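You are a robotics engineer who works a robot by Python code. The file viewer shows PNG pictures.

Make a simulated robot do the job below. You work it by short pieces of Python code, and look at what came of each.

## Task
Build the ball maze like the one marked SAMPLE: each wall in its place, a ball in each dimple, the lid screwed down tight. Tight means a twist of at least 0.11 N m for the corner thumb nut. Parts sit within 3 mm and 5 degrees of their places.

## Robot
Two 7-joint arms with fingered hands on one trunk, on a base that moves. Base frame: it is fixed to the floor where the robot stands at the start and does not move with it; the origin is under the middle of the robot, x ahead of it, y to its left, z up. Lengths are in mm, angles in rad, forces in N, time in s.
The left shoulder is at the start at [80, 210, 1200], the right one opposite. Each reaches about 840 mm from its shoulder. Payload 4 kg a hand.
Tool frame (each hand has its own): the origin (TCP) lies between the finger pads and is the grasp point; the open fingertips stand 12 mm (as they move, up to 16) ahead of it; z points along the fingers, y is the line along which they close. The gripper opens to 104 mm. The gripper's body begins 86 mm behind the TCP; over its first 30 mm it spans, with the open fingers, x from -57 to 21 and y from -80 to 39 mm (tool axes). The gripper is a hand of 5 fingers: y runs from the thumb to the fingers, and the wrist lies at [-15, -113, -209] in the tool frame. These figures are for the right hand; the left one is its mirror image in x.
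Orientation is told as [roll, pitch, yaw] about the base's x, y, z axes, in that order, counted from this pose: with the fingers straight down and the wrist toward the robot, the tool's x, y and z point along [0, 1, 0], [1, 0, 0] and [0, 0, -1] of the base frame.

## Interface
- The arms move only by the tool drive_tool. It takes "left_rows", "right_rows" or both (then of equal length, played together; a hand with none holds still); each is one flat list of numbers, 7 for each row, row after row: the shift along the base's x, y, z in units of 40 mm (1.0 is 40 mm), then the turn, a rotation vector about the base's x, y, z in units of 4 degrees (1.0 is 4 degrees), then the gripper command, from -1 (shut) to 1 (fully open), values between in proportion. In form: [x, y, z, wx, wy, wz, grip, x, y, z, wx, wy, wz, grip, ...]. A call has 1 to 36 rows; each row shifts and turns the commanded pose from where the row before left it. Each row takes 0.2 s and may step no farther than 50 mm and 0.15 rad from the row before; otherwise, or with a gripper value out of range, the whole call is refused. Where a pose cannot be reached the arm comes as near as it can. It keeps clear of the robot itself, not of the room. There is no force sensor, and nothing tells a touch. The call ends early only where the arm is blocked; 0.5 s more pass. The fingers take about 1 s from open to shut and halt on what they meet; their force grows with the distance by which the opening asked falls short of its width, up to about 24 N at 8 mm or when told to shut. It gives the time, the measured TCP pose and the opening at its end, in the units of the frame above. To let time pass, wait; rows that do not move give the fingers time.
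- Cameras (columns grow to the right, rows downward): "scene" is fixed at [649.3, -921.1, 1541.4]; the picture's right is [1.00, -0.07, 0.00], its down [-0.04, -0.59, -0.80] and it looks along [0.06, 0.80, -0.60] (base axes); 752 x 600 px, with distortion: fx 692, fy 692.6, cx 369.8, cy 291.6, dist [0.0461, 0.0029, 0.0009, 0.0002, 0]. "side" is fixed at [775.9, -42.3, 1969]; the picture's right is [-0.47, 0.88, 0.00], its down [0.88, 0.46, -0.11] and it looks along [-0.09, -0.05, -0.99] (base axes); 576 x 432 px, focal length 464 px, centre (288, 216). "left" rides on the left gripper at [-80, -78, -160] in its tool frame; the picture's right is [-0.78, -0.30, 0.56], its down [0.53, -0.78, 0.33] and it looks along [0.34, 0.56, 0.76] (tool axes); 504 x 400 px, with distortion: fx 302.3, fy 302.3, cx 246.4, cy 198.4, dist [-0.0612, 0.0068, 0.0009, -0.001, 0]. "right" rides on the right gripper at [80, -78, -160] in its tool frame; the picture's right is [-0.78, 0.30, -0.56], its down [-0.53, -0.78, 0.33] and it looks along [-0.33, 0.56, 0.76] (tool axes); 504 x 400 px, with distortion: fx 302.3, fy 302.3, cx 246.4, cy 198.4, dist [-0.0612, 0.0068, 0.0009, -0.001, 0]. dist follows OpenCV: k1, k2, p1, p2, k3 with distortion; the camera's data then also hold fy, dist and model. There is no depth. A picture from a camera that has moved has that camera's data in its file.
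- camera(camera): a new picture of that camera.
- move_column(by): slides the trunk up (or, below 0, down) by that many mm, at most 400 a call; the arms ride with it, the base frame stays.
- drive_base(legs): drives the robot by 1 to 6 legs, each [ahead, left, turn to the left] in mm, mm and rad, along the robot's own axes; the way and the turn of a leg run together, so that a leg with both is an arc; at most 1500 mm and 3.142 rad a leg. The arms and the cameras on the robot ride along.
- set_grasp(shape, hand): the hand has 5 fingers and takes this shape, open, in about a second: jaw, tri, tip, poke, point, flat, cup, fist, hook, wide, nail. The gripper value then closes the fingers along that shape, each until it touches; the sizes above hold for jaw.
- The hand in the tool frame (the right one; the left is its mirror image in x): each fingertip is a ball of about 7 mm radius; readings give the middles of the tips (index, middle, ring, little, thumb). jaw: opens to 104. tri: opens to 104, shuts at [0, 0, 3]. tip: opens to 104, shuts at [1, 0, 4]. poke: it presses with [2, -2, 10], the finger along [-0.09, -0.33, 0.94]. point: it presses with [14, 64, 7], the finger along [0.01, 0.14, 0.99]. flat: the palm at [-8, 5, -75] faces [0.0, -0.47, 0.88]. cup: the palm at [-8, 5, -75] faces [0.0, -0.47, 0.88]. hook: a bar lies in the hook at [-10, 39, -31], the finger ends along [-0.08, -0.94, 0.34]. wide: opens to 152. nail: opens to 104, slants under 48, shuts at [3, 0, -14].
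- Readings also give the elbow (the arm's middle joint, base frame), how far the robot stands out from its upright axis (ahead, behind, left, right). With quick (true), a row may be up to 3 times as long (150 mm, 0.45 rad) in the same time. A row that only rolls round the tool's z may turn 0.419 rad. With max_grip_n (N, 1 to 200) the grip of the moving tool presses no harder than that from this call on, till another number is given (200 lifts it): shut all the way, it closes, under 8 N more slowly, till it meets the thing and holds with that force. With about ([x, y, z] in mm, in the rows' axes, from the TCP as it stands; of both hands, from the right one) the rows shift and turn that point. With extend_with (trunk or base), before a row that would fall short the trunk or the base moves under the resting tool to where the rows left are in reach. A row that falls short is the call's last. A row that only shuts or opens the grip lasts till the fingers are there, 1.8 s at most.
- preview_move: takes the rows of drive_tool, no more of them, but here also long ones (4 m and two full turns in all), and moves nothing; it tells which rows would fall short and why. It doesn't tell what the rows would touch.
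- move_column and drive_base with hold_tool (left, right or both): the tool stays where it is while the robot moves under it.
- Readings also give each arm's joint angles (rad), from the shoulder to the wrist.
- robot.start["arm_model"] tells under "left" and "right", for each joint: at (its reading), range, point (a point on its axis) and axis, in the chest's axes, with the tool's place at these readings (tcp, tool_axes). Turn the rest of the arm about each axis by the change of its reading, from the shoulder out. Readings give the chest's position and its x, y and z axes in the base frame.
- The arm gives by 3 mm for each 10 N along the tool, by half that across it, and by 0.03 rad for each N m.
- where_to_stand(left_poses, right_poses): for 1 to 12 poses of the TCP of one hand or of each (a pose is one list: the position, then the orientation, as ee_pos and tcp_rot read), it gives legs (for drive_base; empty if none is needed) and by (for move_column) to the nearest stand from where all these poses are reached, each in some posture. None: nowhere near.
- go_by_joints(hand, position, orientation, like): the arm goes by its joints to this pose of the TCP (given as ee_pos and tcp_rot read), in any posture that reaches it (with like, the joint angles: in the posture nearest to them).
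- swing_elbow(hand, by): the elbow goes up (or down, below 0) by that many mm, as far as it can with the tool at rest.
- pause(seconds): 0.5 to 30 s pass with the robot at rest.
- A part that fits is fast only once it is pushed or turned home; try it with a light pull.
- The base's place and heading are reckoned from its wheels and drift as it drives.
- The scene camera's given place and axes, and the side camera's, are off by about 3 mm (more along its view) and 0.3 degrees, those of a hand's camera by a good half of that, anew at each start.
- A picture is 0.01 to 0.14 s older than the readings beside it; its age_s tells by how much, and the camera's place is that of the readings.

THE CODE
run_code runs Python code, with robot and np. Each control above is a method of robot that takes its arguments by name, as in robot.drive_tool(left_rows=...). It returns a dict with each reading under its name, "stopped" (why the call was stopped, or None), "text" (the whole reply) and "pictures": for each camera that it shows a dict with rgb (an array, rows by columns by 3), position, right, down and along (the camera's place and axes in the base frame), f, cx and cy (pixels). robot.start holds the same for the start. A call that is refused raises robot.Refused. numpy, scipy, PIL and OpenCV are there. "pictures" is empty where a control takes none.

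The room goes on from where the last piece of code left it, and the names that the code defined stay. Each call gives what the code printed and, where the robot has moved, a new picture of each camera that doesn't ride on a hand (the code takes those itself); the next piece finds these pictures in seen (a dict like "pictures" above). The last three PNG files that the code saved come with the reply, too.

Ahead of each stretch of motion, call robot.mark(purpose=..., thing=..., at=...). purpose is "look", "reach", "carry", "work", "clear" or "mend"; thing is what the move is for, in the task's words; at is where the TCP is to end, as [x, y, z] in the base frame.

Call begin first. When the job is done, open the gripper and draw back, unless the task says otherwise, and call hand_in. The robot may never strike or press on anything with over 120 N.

Request:
begin()

```text
The code runs in /workdir/runs/start0.
time: 0.0
left_ee_pos: [587.3, 69.6, 1207.2]
left_tcp_rot: [-0.002, 0.003, 0.001]
left_grip_width: 103.6
left_shape: jaw
left_fingertips: [[-6.0, 57.6, 3.6], [11.5, 59.3, 3.9], [27.9, 59.9, 0.3], [43.3, 56.9, -18.9], [-0.3, -59.6, 2.9]]
left_joint angles: [0.187, 1.651, -0.803, 1.244, 0.803, -1.885, 0.71]
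left_elbow: [373.5, 281.5, 1207.8]
right_ee_pos: [493.9, -338.0, 1127.8]
right_tcp_rot: [0.001, 0.002, -0.001]
right_grip_width: 103.5
right_shape: jaw
right_fingertips: [[5.8, 57.6, 3.4], [-11.5, 59.2, 4.0], [-27.7, 58.8, 0.1], [-42.7, 56.8, -18.6], [-0.2, -59.9, 2.3]]
right_joint angles: [0.827, 1.185, -0.466, 1.737, 0.819, -2.016, 0.188]
right_elbow: [257.0, -415.3, 1072.0]
trunk travel left (down, up): [-575.0, 265.0]
robot x, y, heading: [-3.1, -0.2, -0.003]
stands out: [664.0, 270.0, 354.0, 486.0]
chest position: [2.9, -1.1, 1200.3]
chest axes: [[1.0, 0.0, -0.0031], [0.0, 1.0, 0.0008], [0.0031, -0.0008, 1.0]]
at 0 s; pictures: scene, side
```

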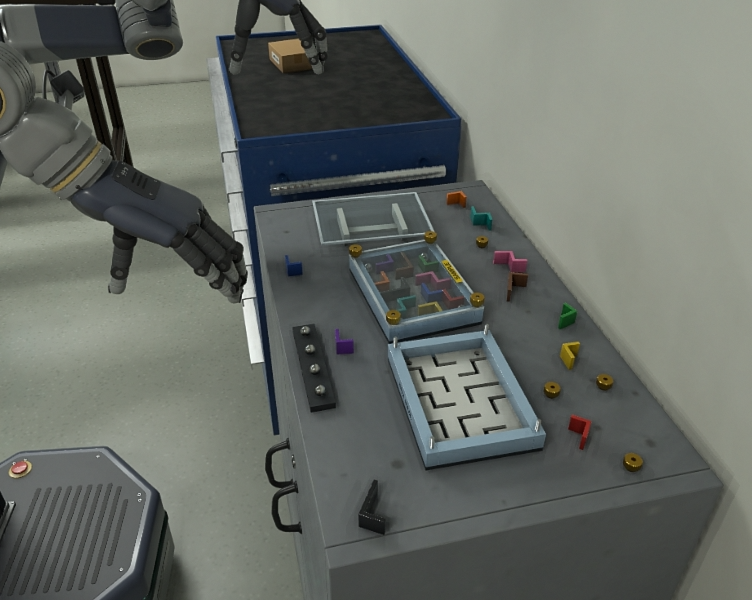

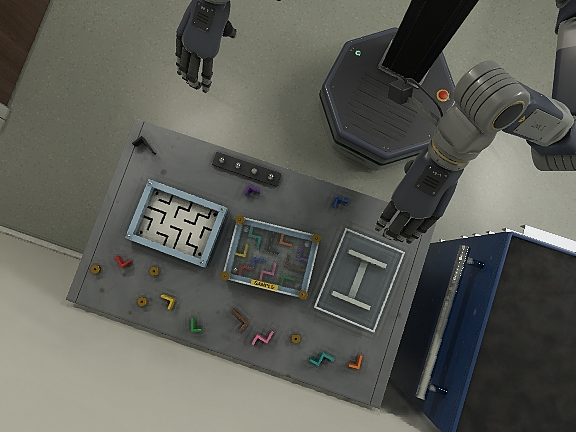

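```python
import numpy as np, cv2
from PIL import Image
s=robot.start
for k,v in s.items():
    if k not in('pictures','text'): print(k,v)
for k,p in s['pictures'].items():
    print(k,{a:b for a,b in p.items() if a!='rgb'})
Image.fromarray(s['pictures']['scene']['rgb']).crop((240,170,740,570)).resize((1500,1200),Image.LANCZOS).save('a.png')
Image.fromarray(s['pictures']['side']['rgb']).crop((60,110,440,420)).resize((1520,1240),Image.LANCZOS).save('b.png')
print([m for m in dir(robot) if not m.startswith('_')])
```

```text
stopped None
time 0.0
left_ee_pos [587.3, 69.6, 1207.2]
left_tcp_rot [-0.002, 0.003, 0.001]
left_grip_width 103.6
left_shape jaw
left_fingertips [[-6.0, 57.6, 3.6], [11.5, 59.3, 3.9], [27.9, 59.9, 0.3], [43.3, 56.9, -18.9], [-0.3, -59.6, 2.9]]
left_joint angles [0.187, 1.651, -0.803, 1.244, 0.803, -1.885, 0.71]
left_elbow [373.5, 281.5, 1207.8]
right_ee_pos [493.9, -338.0, 1127.8]
right_tcp_rot [0.001, 0.002, -0.001]
right_grip_width 103.5
right_shape jaw
right_fingertips [[5.8, 57.6, 3.4], [-11.5, 59.2, 4.0], [-27.7, 58.8, 0.1], [-42.7, 56.8, -18.6], [-0.2, -59.9, 2.3]]
right_joint angles [0.827, 1.185, -0.466, 1.737, 0.819, -2.016, 0.188]
right_elbow [257.0, -415.3, 1072.0]
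trunk travel left (down, up) [-575.0, 265.0]
robot x, y, heading [-3.1, -0.2, -0.003]
stands out [664.0, 270.0, 354.0, 486.0]
chest position [2.9, -1.1, 1200.3]
chest axes [[1.0, 0.0, -0.0031], [0.0, 1.0, 0.0008], [0.0031, -0.0008, 1.0]]
arm_model {'left': {'at': [0.1864, 1.65143, -0.80338, 1.24425, 0.80268, -1.88548, 0.71105], 'range': [[-1.8675, 1.8675], [-1.15192, 2.16421], [-2.56563, 2.56563], [0.03491, 2.56563], [-2.86234, 2.86234], [-2.00713, 2.00713], [-3.00197, 3.00197]], 'point': [[76.1, 211.0, 70.2], [76.3, 211.0, 0.2], [164.5, 227.6, 7.7], [368.6, 280.7, 11.3], [387.6, 213.1, 79.7], [466.4, 86.7, 219.1], [508.8, 86.6, 163.4]], 'axis': [[-0.0031, 0.0008, 1.0], [0.1853, -0.9827, 0.0013], [-0.9792, -0.1848, -0.0834], [0.1878, -0.6721, -0.7162], [-0.3864, 0.6199, -0.683], [-0.519, -0.7582, -0.3946], [-0.6054, 0.0002, 0.7959]], 'slides': [False, False, False, False, False, False, False], 'tcp': [580.8, 71.6, 10.4], 'tool_axes': [[-0.0006, 1.0, -0.0007], [1.0, 0.0006, 0.0045], [0.0045, -0.0007, -1.0]]}, 'right': {'at': [0.82659, 1.18525, -0.4667, 1.73625, 0.81926, -2.01551, 0.18867], 'range': [[-1.8675, 1.8675], [-1.15192, 2.16421], [-2.56563, 2.56563], [0.03491, 2.56563], [-2.86234, 2.86234], [-2.00713, 2.00713], [-3.00197, 3.00197]], 'point': [[76.1, -209.0, 70.5], [76.3, -209.0, 0.5], [132.9, -270.4, -33.1], [253.8, -414.8, -128.2], [282.3, -385.2, -39.1], [373.1, -350.6, 140.3], [415.5, -350.6, 84.6]], 'axis': [[0.0031, -0.0008, -1.0], [-0.7356, -0.6774, -0.0017], [0.6288, -0.6819, -0.3737], [-0.5435, -0.7291, 0.4159], [0.4449, 0.1699, 0.8793], [0.149, -0.9822, 0.1144], [0.6058, -0.0008, -0.7956]], 'slides': [False, False, False, False, False, False, False], 'tcp': [487.6, -335.7, -68.4], 'tool_axes': [[0.0003, 1.0, -0.0007], [1.0, -0.0003, 0.005], [0.005, -0.0007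, -1.0]]}}
scene {'position': array([ 649.3, -921.1, 1541.4]), 'right': array([ 0.9972, -0.0742,  0.    ]), 'down': array([-0.0442, -0.5942, -0.8031]), 'along': array([ 0.0596,  0.8009, -0.5959]), 'f': 692.0, 'cx': 369.8, 'cy': 291.6, 'fy': 692.6, 'dist': array([0.0461, 0.0029, 0.0009, 0.0002, 0.    ]), 'model': 'radial', 'age_s': 0.111}
right {'position': array([ 417.1, -258.8, 1289. ]), 'right': array([ 0.2964, -0.7771,  0.5553]), 'down': array([-0.778 , -0.5337, -0.3317]), 'along': array([ 0.554 , -0.3337, -0.7627]), 'f': 302.3, 'cx': 246.4, 'cy': 198.4, 'fy': 302.3, 'dist': array([-0.0612,  0.0068,  0.0009, -0.001 ,  0.    ]), 'model': 'radial', 'age_s': 0.094}
left {'position': array([ 510.9,  -11.7, 1366.7]), 'right': array([-0.2966, -0.7754, -0.5574]), 'down': array([-0.7772,  0.5352, -0.3309]), 'along': array([ 0.555 ,  0.335 , -0.7614]), 'f': 302.3, 'cx': 246.4, 'cy': 198.4, 'fy': 302.3, 'dist': array([-0.0612,  0.0068,  0.0009, -0.001 ,  0.    ]), 'model': 'radial', 'age_s': 0.126}
side {'position': array([ 775.9,  -42.3, 1969. ]), 'right': array([-0.4666,  0.8845,  0.    ]), 'down': array([ 0.8795,  0.464 , -0.1059]), 'along': array([-0.0937, -0.0494, -0.9944]), 'f': 463.9, 'cx': 288.0, 'cy': 216.0, 'age_s': 0.116}
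['Refused', 'start']
at 0 s; pictures: a.png, b.png
```

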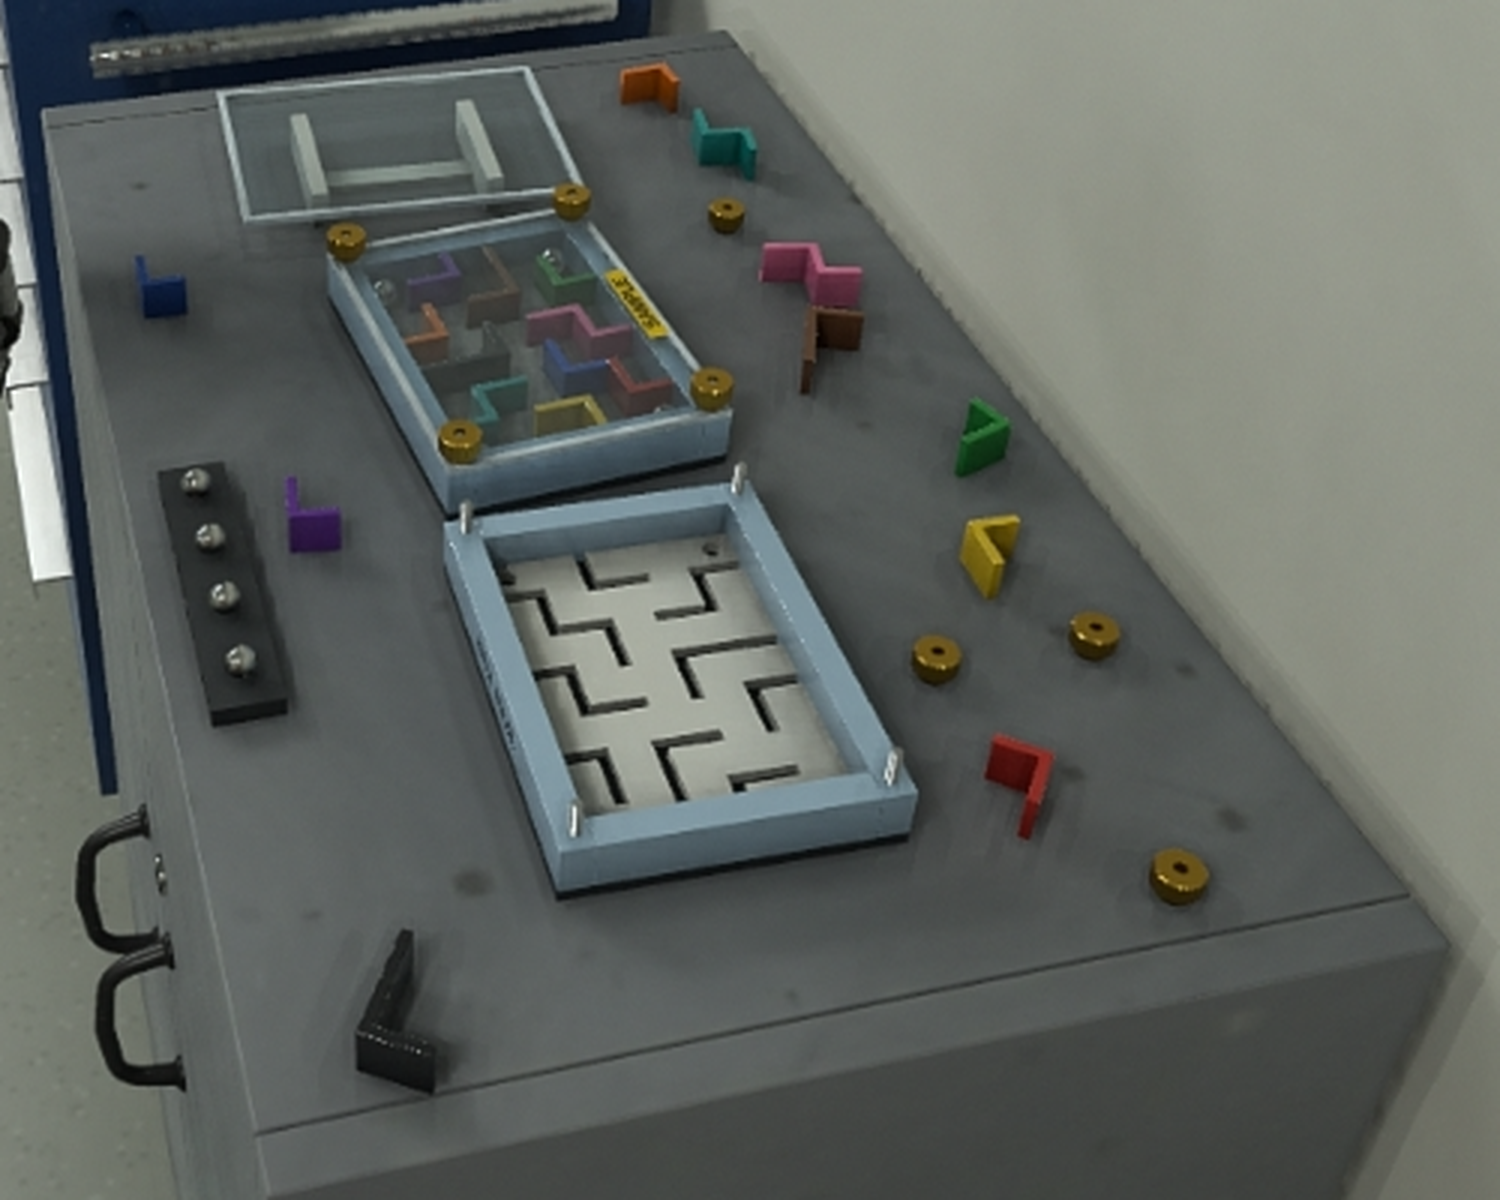

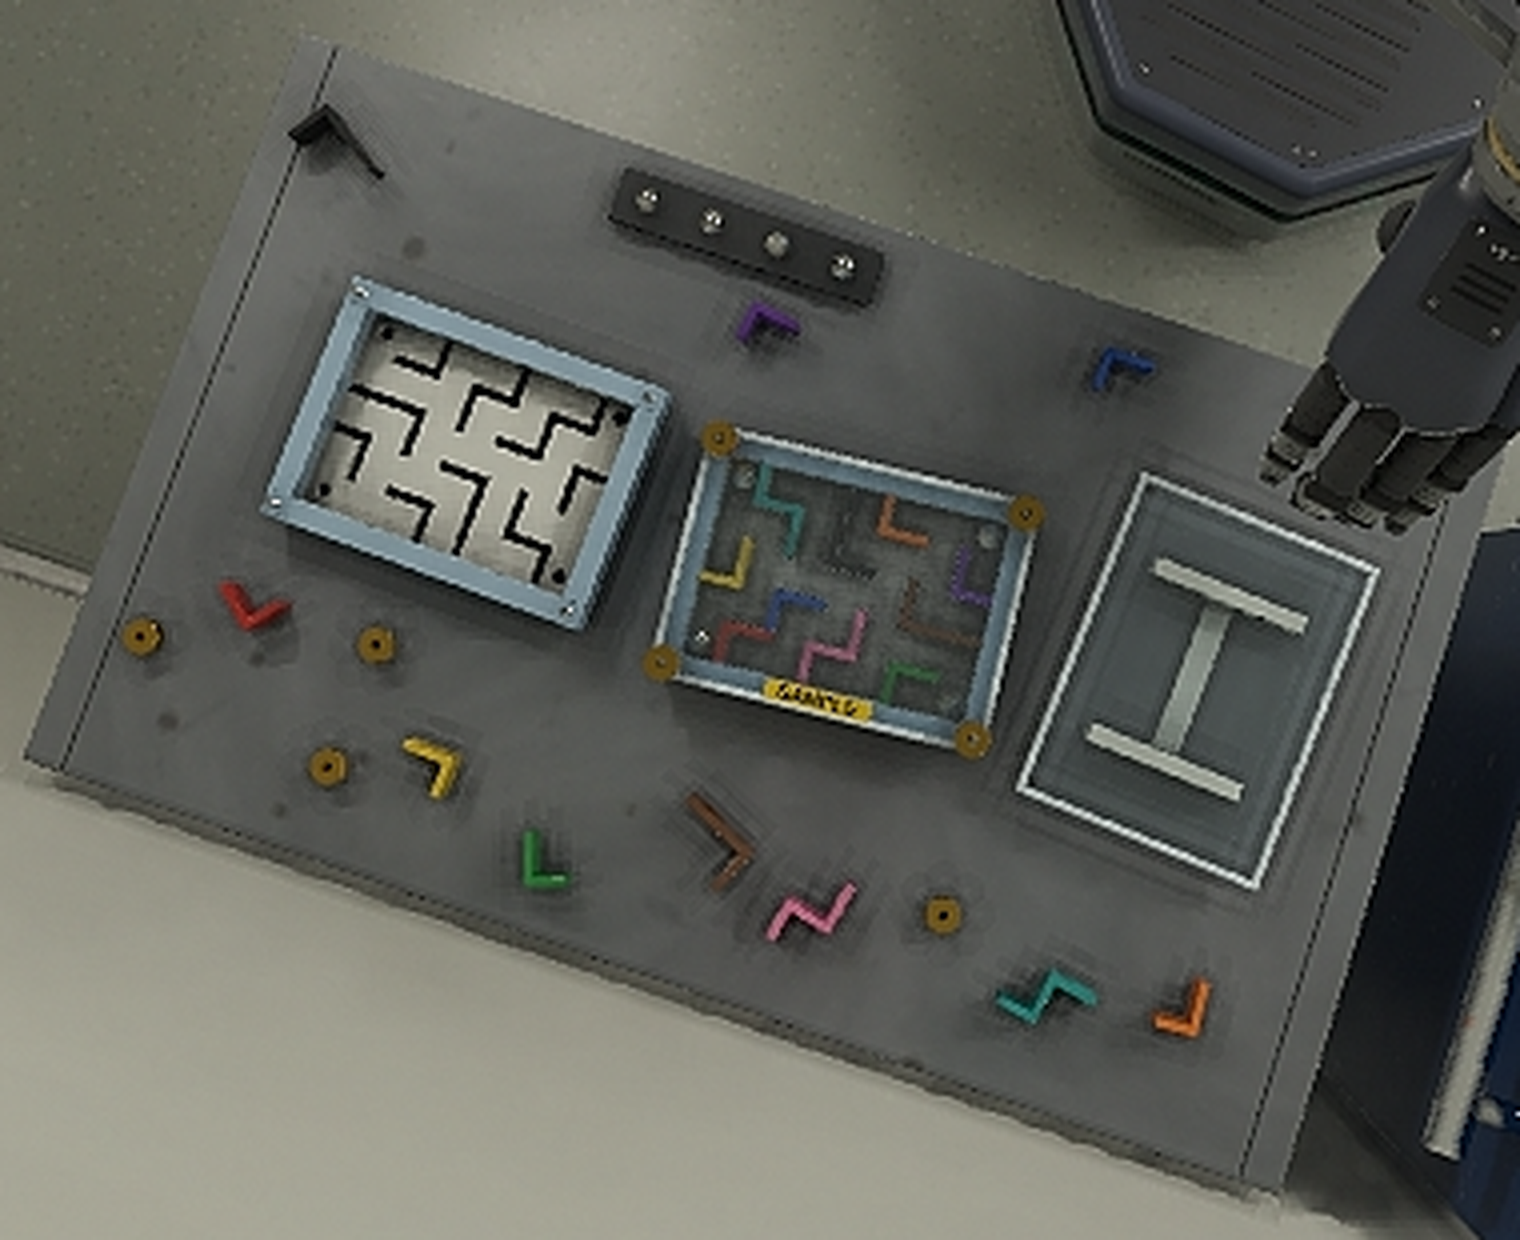

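```python
from scipy.spatial.transform import Rotation as Rot
def grab(c,n=1):
    ps=[robot.camera(camera=c)['pictures'][c] for _ in range(n)]
    p=dict(ps[-1]); p['rgb']=np.mean([q['rgb'].astype(float) for q in ps],0).round().astype(np.uint8); return p
def camK(p):
    return np.array([[p['f'],0,p['cx']],[0,p.get('fy',p['f']),p['cy']],[0,0,1.]]), np.array(p.get('dist',np.zeros(5)),float)
def camR(p):
    R=np.array([p['right'],p['down'],p['along']],float)
    u,_,vt=np.linalg.svd(R); return u@vt
def proj(p,X):
    X=np.asarray(X,float); sh=X.shape[:-1]
    Y=(X.reshape(-1,3)-p['position'])@camR(p).T
    K,d=camK(p)
    x=Y[:,0]/Y[:,2]; y=Y[:,1]/Y[:,2]; r2=x*x+y*y
    k=1+d[0]*r2+d[1]*r2*r2+d[4]*r2**3
    xd=x*k+2*d[2]*x*y+d[3]*(r2+2*x*x); yd=y*k+d[2]*(r2+2*y*y)+2*d[3]*x*y
    return np.stack([K[0,0]*xd+K[0,2],K[1,1]*yd+K[1,2]],-1).reshape(sh+(2,))
def ray(p,uv):
    K,d=camK(p)
    n=cv2.undistortPointsIter(np.array(uv,float).reshape(-1,1,2),K,d,None,None,(3,50,1e-9)).reshape(-1,2)
    v=np.c_[n,np.ones(len(n))]@camR(p); v/=np.linalg.norm(v,axis=1)[:,None]
    return v[0] if np.ndim(uv)==1 else v
def onz(p,uv,z):
    v=ray(p,uv); o=np.array(p['position'],float)
    return o+v*((z-o[2])/v[...,2])[...,None]
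def tri(obs):
    A=np.zeros((3,3));b=np.zeros(3)
    for p,uv in obs:
        v=ray(p,uv);M=np.eye(3)-np.outer(v,v);A+=M;b+=M@p['position']
    X=np.linalg.solve(A,b); return X,[np.round(proj(p,X)-uv,2) for p,uv in obs]
def rect(p,x0,x1,y0,y1,z,sc=4):
    # image up=+x, left=+y
    xs=x1-(np.arange(int((x1-x0)*sc))+.5)/sc; ys=y1-(np.arange(int((y1-y0)*sc))+.5)/sc
    X,Y=np.meshgrid(xs,ys,indexing='ij')
    uv=proj(p,np.stack([X,Y,np.full_like(X,z)],-1)).astype(np.float32)
    return cv2.remap(p['rgb'],uv[...,0],uv[...,1],cv2.INTER_CUBIC)
def grid(im,x0,x1,y0,y1,sc,step=20):
    im=im.copy()
    for x in range(int(np.ceil(x0/step)*step),int(x1)+1,step):
        r=int((x1-x)*sc); cv2.line(im,(0,r),(12,r),(255,255,0),1); cv2.putText(im,str(x),(14,r+4),0,.4,(255,255,0),1)
        for y in range(int(np.ceil(y0/step)*step),int(y1)+1,step):
            cv2.circle(im,(int((y1-y)*sc),r),1,(255,255,0),-1)
    for y in range(int(np.ceil(y0/step)*step),int(y1)+1,step):
        c=int((y1-y)*sc); cv2.line(im,(c,0),(c,12),(255,255,0),1); cv2.putText(im,str(y),(c-14,24),0,.4,(255,255,0),1)
    return im
def save(im,n): Image.fromarray(im).save(n)
def crop(p,u0,v0,u1,v1,k,n=None):
    im=cv2.resize(p['rgb'][v0:v1,u0:u1],None,fx=k,fy=k,interpolation=cv2.INTER_CUBIC)
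    if n: save(im,n)
    return im
SC=grab('scene',8); SD=grab('side',8); L0=grab('left',4); R0=grab('right',4)
def a(u,v): return np.array([240+u/3-.5,170+v/3-.5])
def b(u,v): return np.array([60+u/4-.5,110+v/4-.5])
pts={'nut1':((1180,868),(142,636)),'nut2':((937,651),(376,645)),'nut3':((1096,627),(327,767)),'nut4':((727,208),(942,914)),
'ball1':((241,660),(647,200)),'ball4':((196,482),(843,265)),'boxc1':((560,850),(356,278)),'boxc2':((916,792),(262,510)),'boxc3':((445,523),(672,392)),
'lid1':((245,220),(1143,475)),'lid2':((220,94),(1380,570)),'lid3':((528,69),(1257,886)),'dimp':((711,548),(559,576)),'tab':((1408,895),(62,770)),'tab2':((258,1135),(337,48)),'sn1':((460,433),(719,437)),'sn2':((712,380),(660,662)),'sn3':((572,193),(972,740)),'sn4':((346,234),(1026,513))}
for k,(p,q) in pts.items():
    X,e=tri([(SC,a(*p)),(SD,b(*q))]); print(k,X.round(1),e)
save(np.hstack([cv2.resize(L0['rgb'],None,fx=2,fy=2),cv2.resize(R0['rgb'],None,fx=2,fy=2)]),'a.png')
```

```text
nut1 [ 984.4 -422.8  919.4] [array([ 0.04, -0.  ]), array([ 0.01, -0.01])]
nut2 [ 927.1 -303.8  919.8] [array([ 0.3 , -0.01]), array([ 0.12, -0.12])]
nut3 [ 998.5 -294.5  920.1] [array([ 0.34, -0.02]), array([ 0.14, -0.14])]
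nut4 [909.4  45.8 921.5] [array([ 0.16, -0.  ]), array([ 0.07, -0.09])]
ball1 [ 633.3 -290.9  922.6] [array([0.12, 0.01]), array([ 0.03, -0.05])]
ball4 [ 614.3 -173.4  923.2] [array([0.1 , 0.01]), array([ 0.03, -0.05])]
boxc1 [ 750.8 -411.8  935. ] [array([0.42, 0.02]), array([ 0.13, -0.16])]
boxc2 [ 889.9 -393.3  935.1] [array([-0.07,  0.  ]), array([-0.03,  0.03])]
boxc3 [ 725.1 -223.   933.9] [array([-0.21, -0.01]), array([-0.07,  0.1 ])]
lid1 [642.   32.5 934.7] [array([0.64, 0.07]), array([ 0.25, -0.39])]
lid2 [628.7 173.  934.6] [array([0.02, 0.  ]), array([ 0.01, -0.01])]
lid3 [814.9 189.8 934.8] [array([-0.24, -0.01]), array([-0.12,  0.17])]
dimp [ 845.3 -231.8  919. ] [array([0.32, 0.  ]), array([ 0.13, -0.15])]
tab [1072.8 -429.6  905.5] [array([ 0.56, -0.02]), array([ 0.22, -0.17])]
tab2 [ 635.5 -500.9  904. ] [array([0.53, 0.04]), array([ 0.13, -0.19])]
sn1 [ 735.7 -184.7  954. ] [array([0.02, 0.  ]), array([ 0.01, -0.01])]
sn2 [ 858.  -154.4  954.6] [array([ 0.33, -0.  ]), array([ 0.14, -0.16])]
sn3 [816.2  14.6 955. ] [array([0.21, 0.  ]), array([ 0.09, -0.13])]
sn4 [693.7 -16.1 954.7] [array([0.26, 0.02]), array([ 0.1 , -0.15])]
at 0 s; pictures: none, as the robot has not moved
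```

```python
E=(560,1080,-520,260)
save(grid(rect(SD,*E,922,2),*E,2,40),'a.png')
save(grid(rect(SC,*E,922,2),*E,2,40),'b.png')
save(np.hstack([cv2.resize(L0['rgb'],None,fx=2,fy=2),cv2.resize(R0['rgb'],None,fx=2,fy=2)]),'c.png')
```

```text
at 0 s; pictures: a.png, b.png
```

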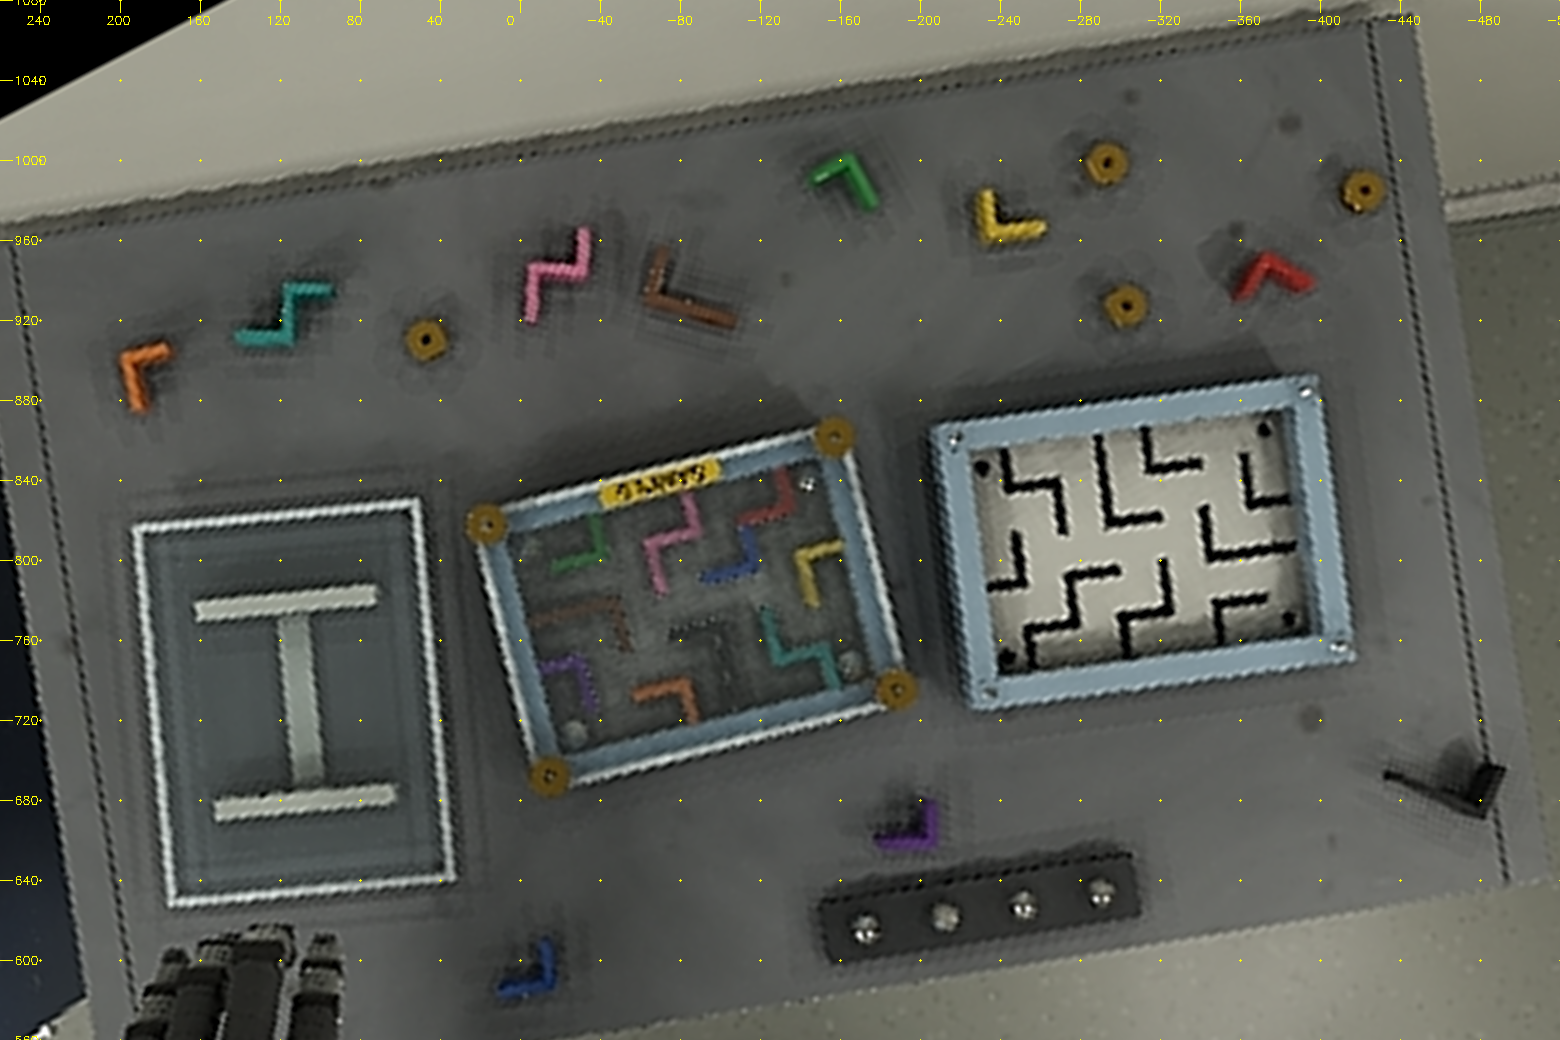

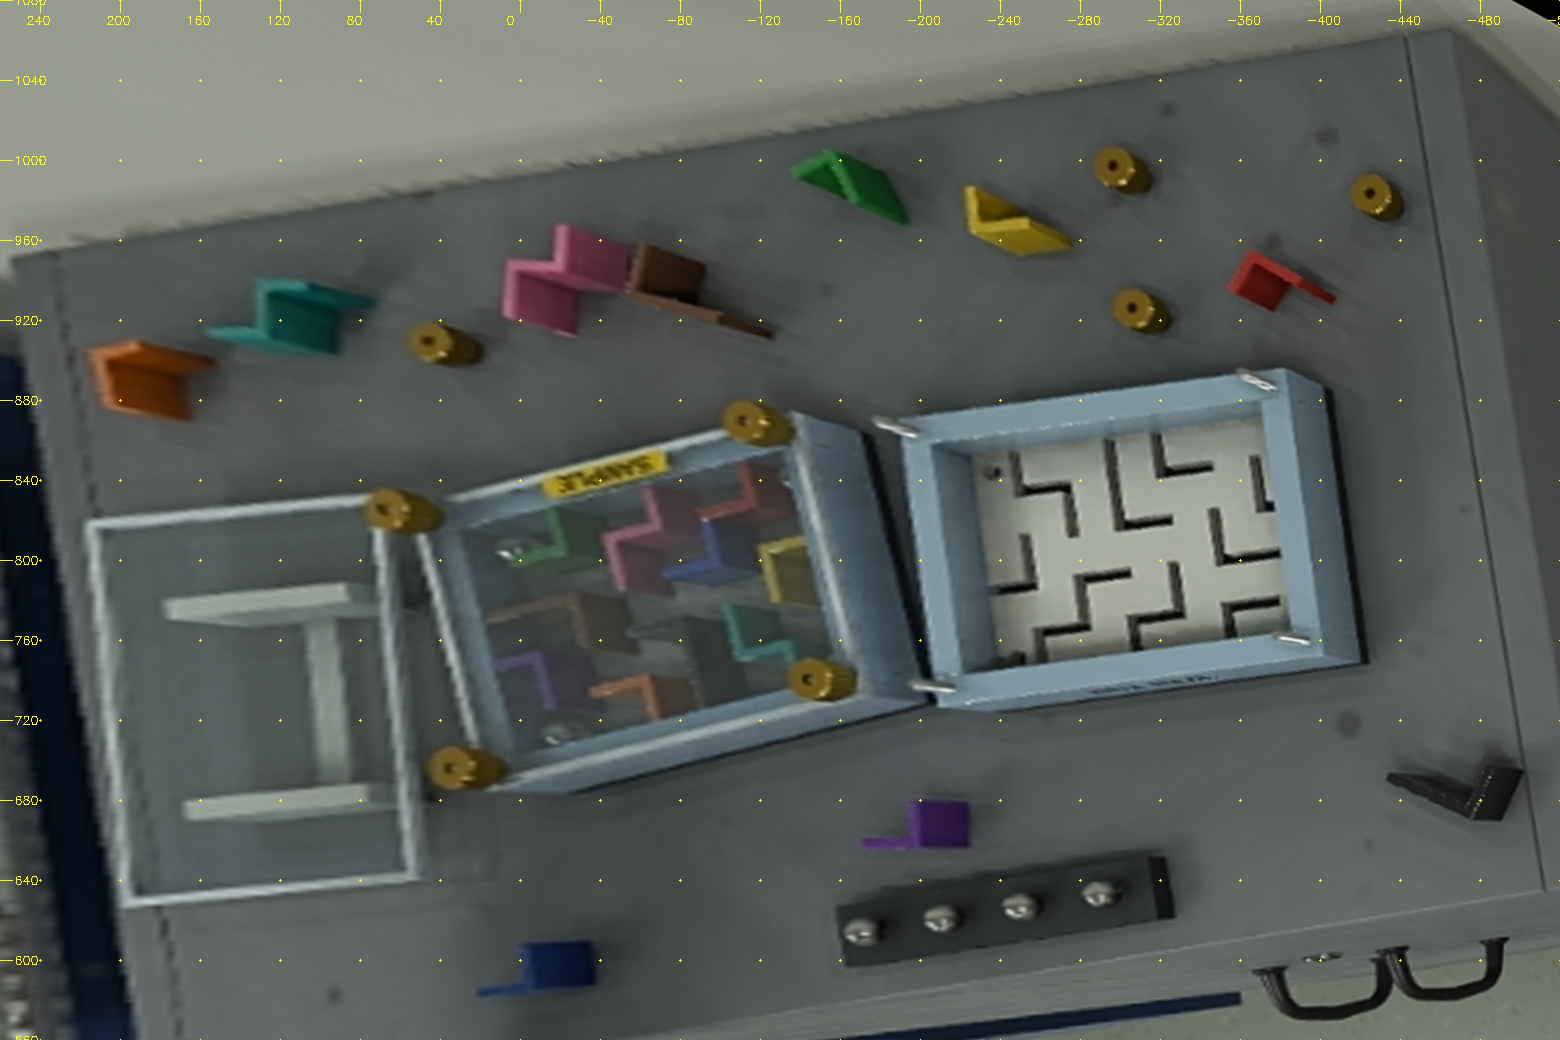

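```python
from scipy.optimize import least_squares
AM=robot.start['arm_model']
R00=np.array([[0,1,0],[1,0,0],[0,0,-1.]]).T
def Rz(a): return Rot.from_euler('z',a,degrees=True).as_matrix()
def rpy2R(r): return Rot.from_euler('xyz',r).as_matrix()@R00
def R2rpy(R): return Rot.from_matrix(R@R00.T).as_euler('xyz')
def rodr(a,t):
    K=np.array([[0,-a[2],a[1]],[a[2],0,-a[0]],[-a[1],a[0],0]]); return np.eye(3)+np.sin(t)*K+(1-np.cos(t))*K@K
ARM={h:dict(at=np.array(AM[h]['at']),rng=np.array(AM[h]['range']),P=np.array(AM[h]['point']),A=np.array(AM[h]['axis'])/np.linalg.norm(AM[h]['axis'],axis=1)[:,None],tcp=np.array(AM[h]['tcp']),R=np.array(AM[h]['tool_axes']).T) for h in('left','right')}
def fk(h,q):
    m=ARM[h];R=np.eye(3);t=np.zeros(3);P=[];A=[]
    for i in range(7):
        P.append(R@m['P'][i]+t);A.append(R@m['A'][i])
        Ri=rodr(m['A'][i],q[i]-m['at'][i]); t=t+R@(m['P'][i]-Ri@m['P'][i]); R=R@Ri
    return R@m['tcp']+t,R@m['R'],np.array(P),np.array(A)
for h in('left','right'):
    p,R,P,A=fk(h,np.zeros(7)); print(h,p.round(),'\n',P.round(),'\n',A.round(2))
    print(R.T@(P[5]-p), R.T@A[6])
# wall and table edges
for uv in [(0,228),(30,238),(70,250)]:
    print(onz(SD,uv,0).round())
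for uv in [(337,48),(800,200),(1300,365),(25,758),(1270,1195),(305,37)]:
    print(onz(SD,b(*uv),905).round())
crop(SD,290,0,480,190,6,'a.png'); crop(SD,0,180,150,330,6,'b.png')
save(np.hstack([cv2.resize(L0['rgb'],None,fx=2,fy=2),cv2.resize(R0['rgb'],None,fx=2,fy=2)]),'d.png')
```

```text
left [  44.  195. -835.] 
 [[  76.  211.   70.]
 [  76.  211.    0.]
 [  77.  211.  -90.]
 [  57.  211. -300.]
 [  78.  211. -396.]
 [  78.  210. -600.]
 [  79.  210. -670.]] 
 [[-0.  0.  1.]
 [-0. -1.  0.]
 [-0.  0.  1.]
 [ 0. -1.  0.]
 [-0.  0.  1.]
 [ 0. -1.  0.]
 [-0.  0.  1.]]
[  14.98519139 -113.49172927 -209.1952731 ] [ 6.11010384e-06 -6.01828558e-01 -7.98638013e-01]
right [  43. -195. -835.] 
 [[  76. -209.   70.]
 [  76. -209.    0.]
 [  77. -209.  -90.]
 [  57. -209. -300.]
 [  77. -209. -396.]
 [  78. -210. -600.]
 [  78. -210. -670.]] 
 [[ 0. -0. -1.]
 [ 0. -1.  0.]
 [ 0. -0. -1.]
 [ 0. -1.  0.]
 [ 0. -0. -1.]
 [ 0. -1.  0.]
 [ 0. -0. -1.]]
[ -15.08124852 -113.46055488 -209.25564597] [-6.13408085e-05  6.01830172e-01  7.98640086e-01]
[ 1208. -1200.     0.]
[ 1185. -1065.    -0.]
[1149. -889.    0.]
[ 636. -501.  905.]
[ 589. -216.  905.]
[540.  86. 905.]
[1077. -452.  905.]
[962. 278. 905.]
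[ 639. -521.  905.]
at 0 s; pictures: a.png, b.png
```

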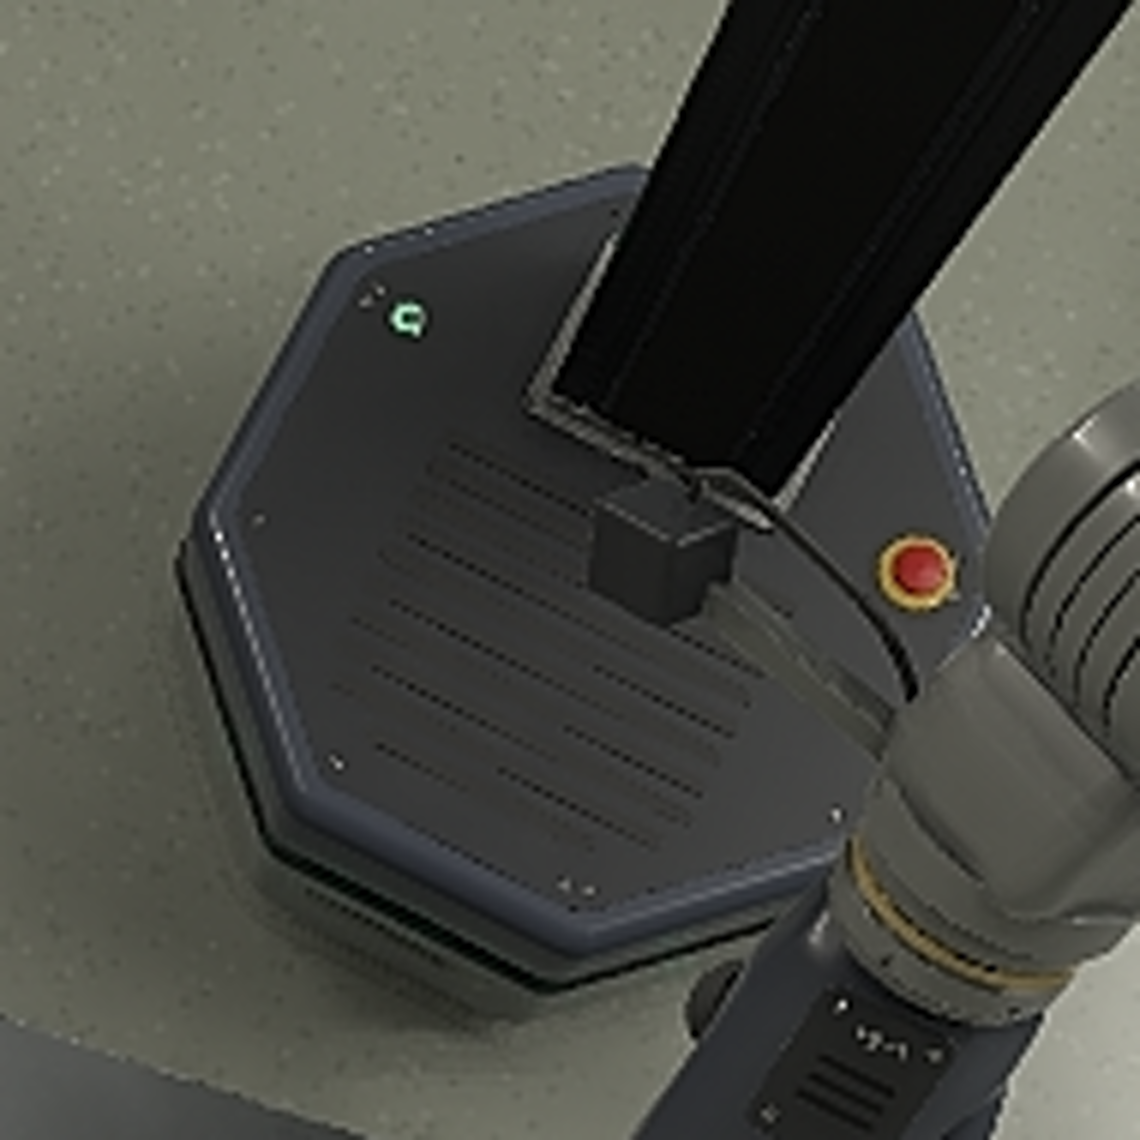

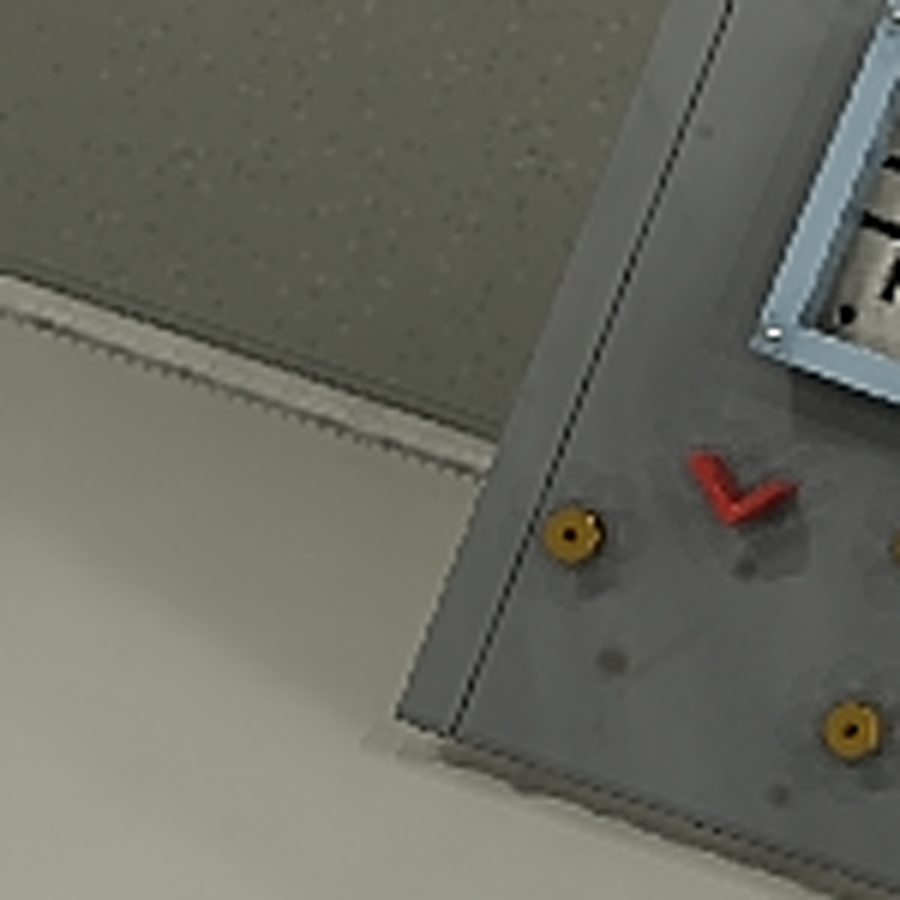

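```python
print(tri([(SC,np.array([160,497.])),(SD,np.array([290+300/6-.5,800/6-.5]))]), tri([(SC,np.array([108,448.])),(SD,np.array([290+575/6-.5,940/6-.5]))]))
def ik(h,p,R,q0,it=60,marg=0.03):
    m=ARM[h];lo=m['rng'][:,0]+marg;hi=m['rng'][:,1]-marg;q=np.clip(np.array(q0,float),lo,hi)
    for _ in range(it):
        x,Rc,P,A=fk(h,q)
        e=np.r_[(p-x)/200,Rot.from_matrix(R@Rc.T).as_rotvec()]
        if np.linalg.norm(e)<2e-3: return q,True
        J=np.vstack([np.cross(A,x-P).T/200,A.T])
        w=np.ones(7)
        for k in range(2):
            Jw=J*w; dq=w*(Jw.T@np.linalg.solve(Jw@Jw.T+0.003*np.eye(6),e))
            bad=((q<=lo+1e-9)&(dq<0))|((q>=hi-1e-9)&(dq>0))
            if not bad.any(): break
            w[bad]=0
        n=np.abs(dq).max()
        if n>.4: dq*=.4/n
        q=np.clip(q+dq,lo,hi)
    return q,False
def toC(base,p,R):
    Rb=Rz(base[2]); return Rb.T@(np.array(p,float)-[base[0]+3,base[1],base[3]]),Rb.T@R
def yawrange(h,base,p):
    s=1 if h=='right' else -1
    q0=np.array([0.3,0.6,-0.5,1.3,0.5,-0.9,0.2]); y0=base[2]+s*20
    q,ok=ik(h,*toC(base,p,Rz(y0)@R00),q0,100)
    if not ok:
        for y0 in(base[2],base[2]+s*45,base[2]-s*25,base[2]+s*70):
            q,ok=ik(h,*toC(base,p,Rz(y0)@R00),q0,100)
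            if ok: break
        else: return None
    out=[]
    for d in(-1,1):
        qq=q.copy();y=y0
        while abs(y-y0)<200:
            q2,ok=ik(h,*toC(base,p,Rz(y+d*5)@R00),qq,30)
            if not ok: break
            y+=d*5;qq=q2
        out.append(round(y))
    return out
PT={'mazeC':(807,-310,930),'mazeFR':(865,-380,930),'mazeFL':(845,-230,930),'mazeNR':(760,-400,930),'green':(995,-165,925),'yellow':(970,-240,925),'red':(945,-375,925),'black':(680,-470,925),'brown':(930,-80,925),'pink':(945,-20,925),'teal':(922,115,925),'orange':(895,192,925),'blue':(590,-10,925),'purple':(662,-200,925),'nut1':(984,-423,915),'lid':(728,112,935),'ball':(620,-230,925)}
for base in[(235,-130,9.3,1250),(235,-130,9.3,1350),(245,-200,9.3,1280)]:
    print(base)
    for k,p in PT.items(): print('  ',k,'R',yawrange('right',base,p),'L',yawrange('left',base,p))
```

```text
(array([320.71392464, -94.67215005, 483.32882584]), [array([-3.54, -0.43]), array([-0.91,  1.73])]) (array([240.47704878,  72.29458512, 426.45925647]), [array([27.94,  0.85]), array([  5.88, -14.93])])
(235, -130, 9.3, 1250)
   mazeC R [-171, 184] L [-71, 14]
   mazeFR R [-131, 104] L None
   mazeFL R [-126, 134] L [-71, 29]
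   mazeNR R [-171, 189] L [-66, -11]
   green R [-36, 44] L None
   yellow R [-61, 59] L None
   red R [-91, 64] L None
   black R [-171, 189] L [-71, -26]
   brown R [-46, 74] L [-46, 29]
   pink R [-16, 59] L [-36, 34]
   teal R None L [-46, 64]
   orange R None L [-46, 79]
   blue R [-146, 229] L [-211, 189]
   purple R [-171, 229] L [-186, 124]
   nut1 R [-71, 34] L None
   lid R [-46, 129] L [-186, 184]
   ball R [-171, 229] L [-211, 129]
(235, -130, 9.3, 1350)
   mazeC R [-151, 139] L [-51, -6]
   mazeFR R [-116, 89] L None
   mazeFL R [-106, 114] L [-56, 9]
   mazeNR R [-171, 174] L None
   green R [-6, 19] L None
   yellow R [-46, 44] L None
   red R [-76, 49] L None
   black R [-171, 184] L None
   brown R [-31, 59] L [-11, -6]
   pink R [9, 29] L None
   teal R None L [-26, 44]
   orange R None L [-31, 64]
   blue R [-136, 229] L [-211, 134]
   purple R [-171, 229] L [-156, 94]
   nut1 R [-51, 14] L None
   lid R [-31, 114] L [-156, 169]
   ball R [-111, 229] L [-171, 99]
(245, -200, 9.3, 1280)
   mazeC R [-166, 189] L [-91, 39]
   mazeFR R [-131, 119] L None
   mazeFL R [-106, 129] L [-86, 49]
   mazeNR R [-171, 199] L [-91, 24]
   green R [-16, 39] L None
   yellow R [-51, 64] L None
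   red R [-86, 74] L None
   black R [-171, 209] L [-101, 14]
   brown R [-21, 64] L [-51, 44]
   pink R None L [-36, 44]
   teal R None L [-36, 69]
   orange R None L [-36, 79]
   blue R [-121, 229] L [-211, 189]
   purple R [-171, 229] L [-211, 154]
   nut1 R [-66, 49] L None
   lid R [-16, 104] L [-171, 189]
   ball R [-171, 229] L [-211, 154]
at 0 s; pictures: none, as the robot has not moved
```

```python
print(tri([(SC,np.array([160,497.])),(SD,np.array([290+575/6-.5,945/6-.5]))]))
for uv in[(575,945),(300,805),(200,530),(345,255)]:
    print(onz(SD,np.array([290+uv[0]/6-.5,uv[1]/6-.5]),270).round())
for uv in[(545,992),(272,850),(180,565)]:
    print(onz(SD,np.array([290+uv[0]/6-.5,uv[1]/6-.5]),100).round())
crop(SC,0,380,400,600,4,'a.png')
im=SC['rgb'].copy()
n=np.array([.987,.1615,0]);tt=np.array([-.1615,.987,0])
for z in range(0,906,100):
    u=proj(SC,[547*n+s*tt+[0,0,z] for s in(-610,190)]).astype(int); cv2.line(im,tuple(u[0]),tuple(u[1]),(255,0,0),1)
save(cv2.resize(im,None,fx=2,fy=2),'b.png')
```

```text
(array([247.73908251,  93.37679909, 241.9843385 ]), [array([-2.67, -0.32]), array([-0.76,  1.37])])
[250.  91. 270.]
[ 251. -101.  270.]
[ 122. -238.  270.]
[ -84. -240.  270.]
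[237. 101. 100.]
[ 235. -109.  100.]
[  85. -258.  100.]
at 0 s; pictures: a.png, b.png
```

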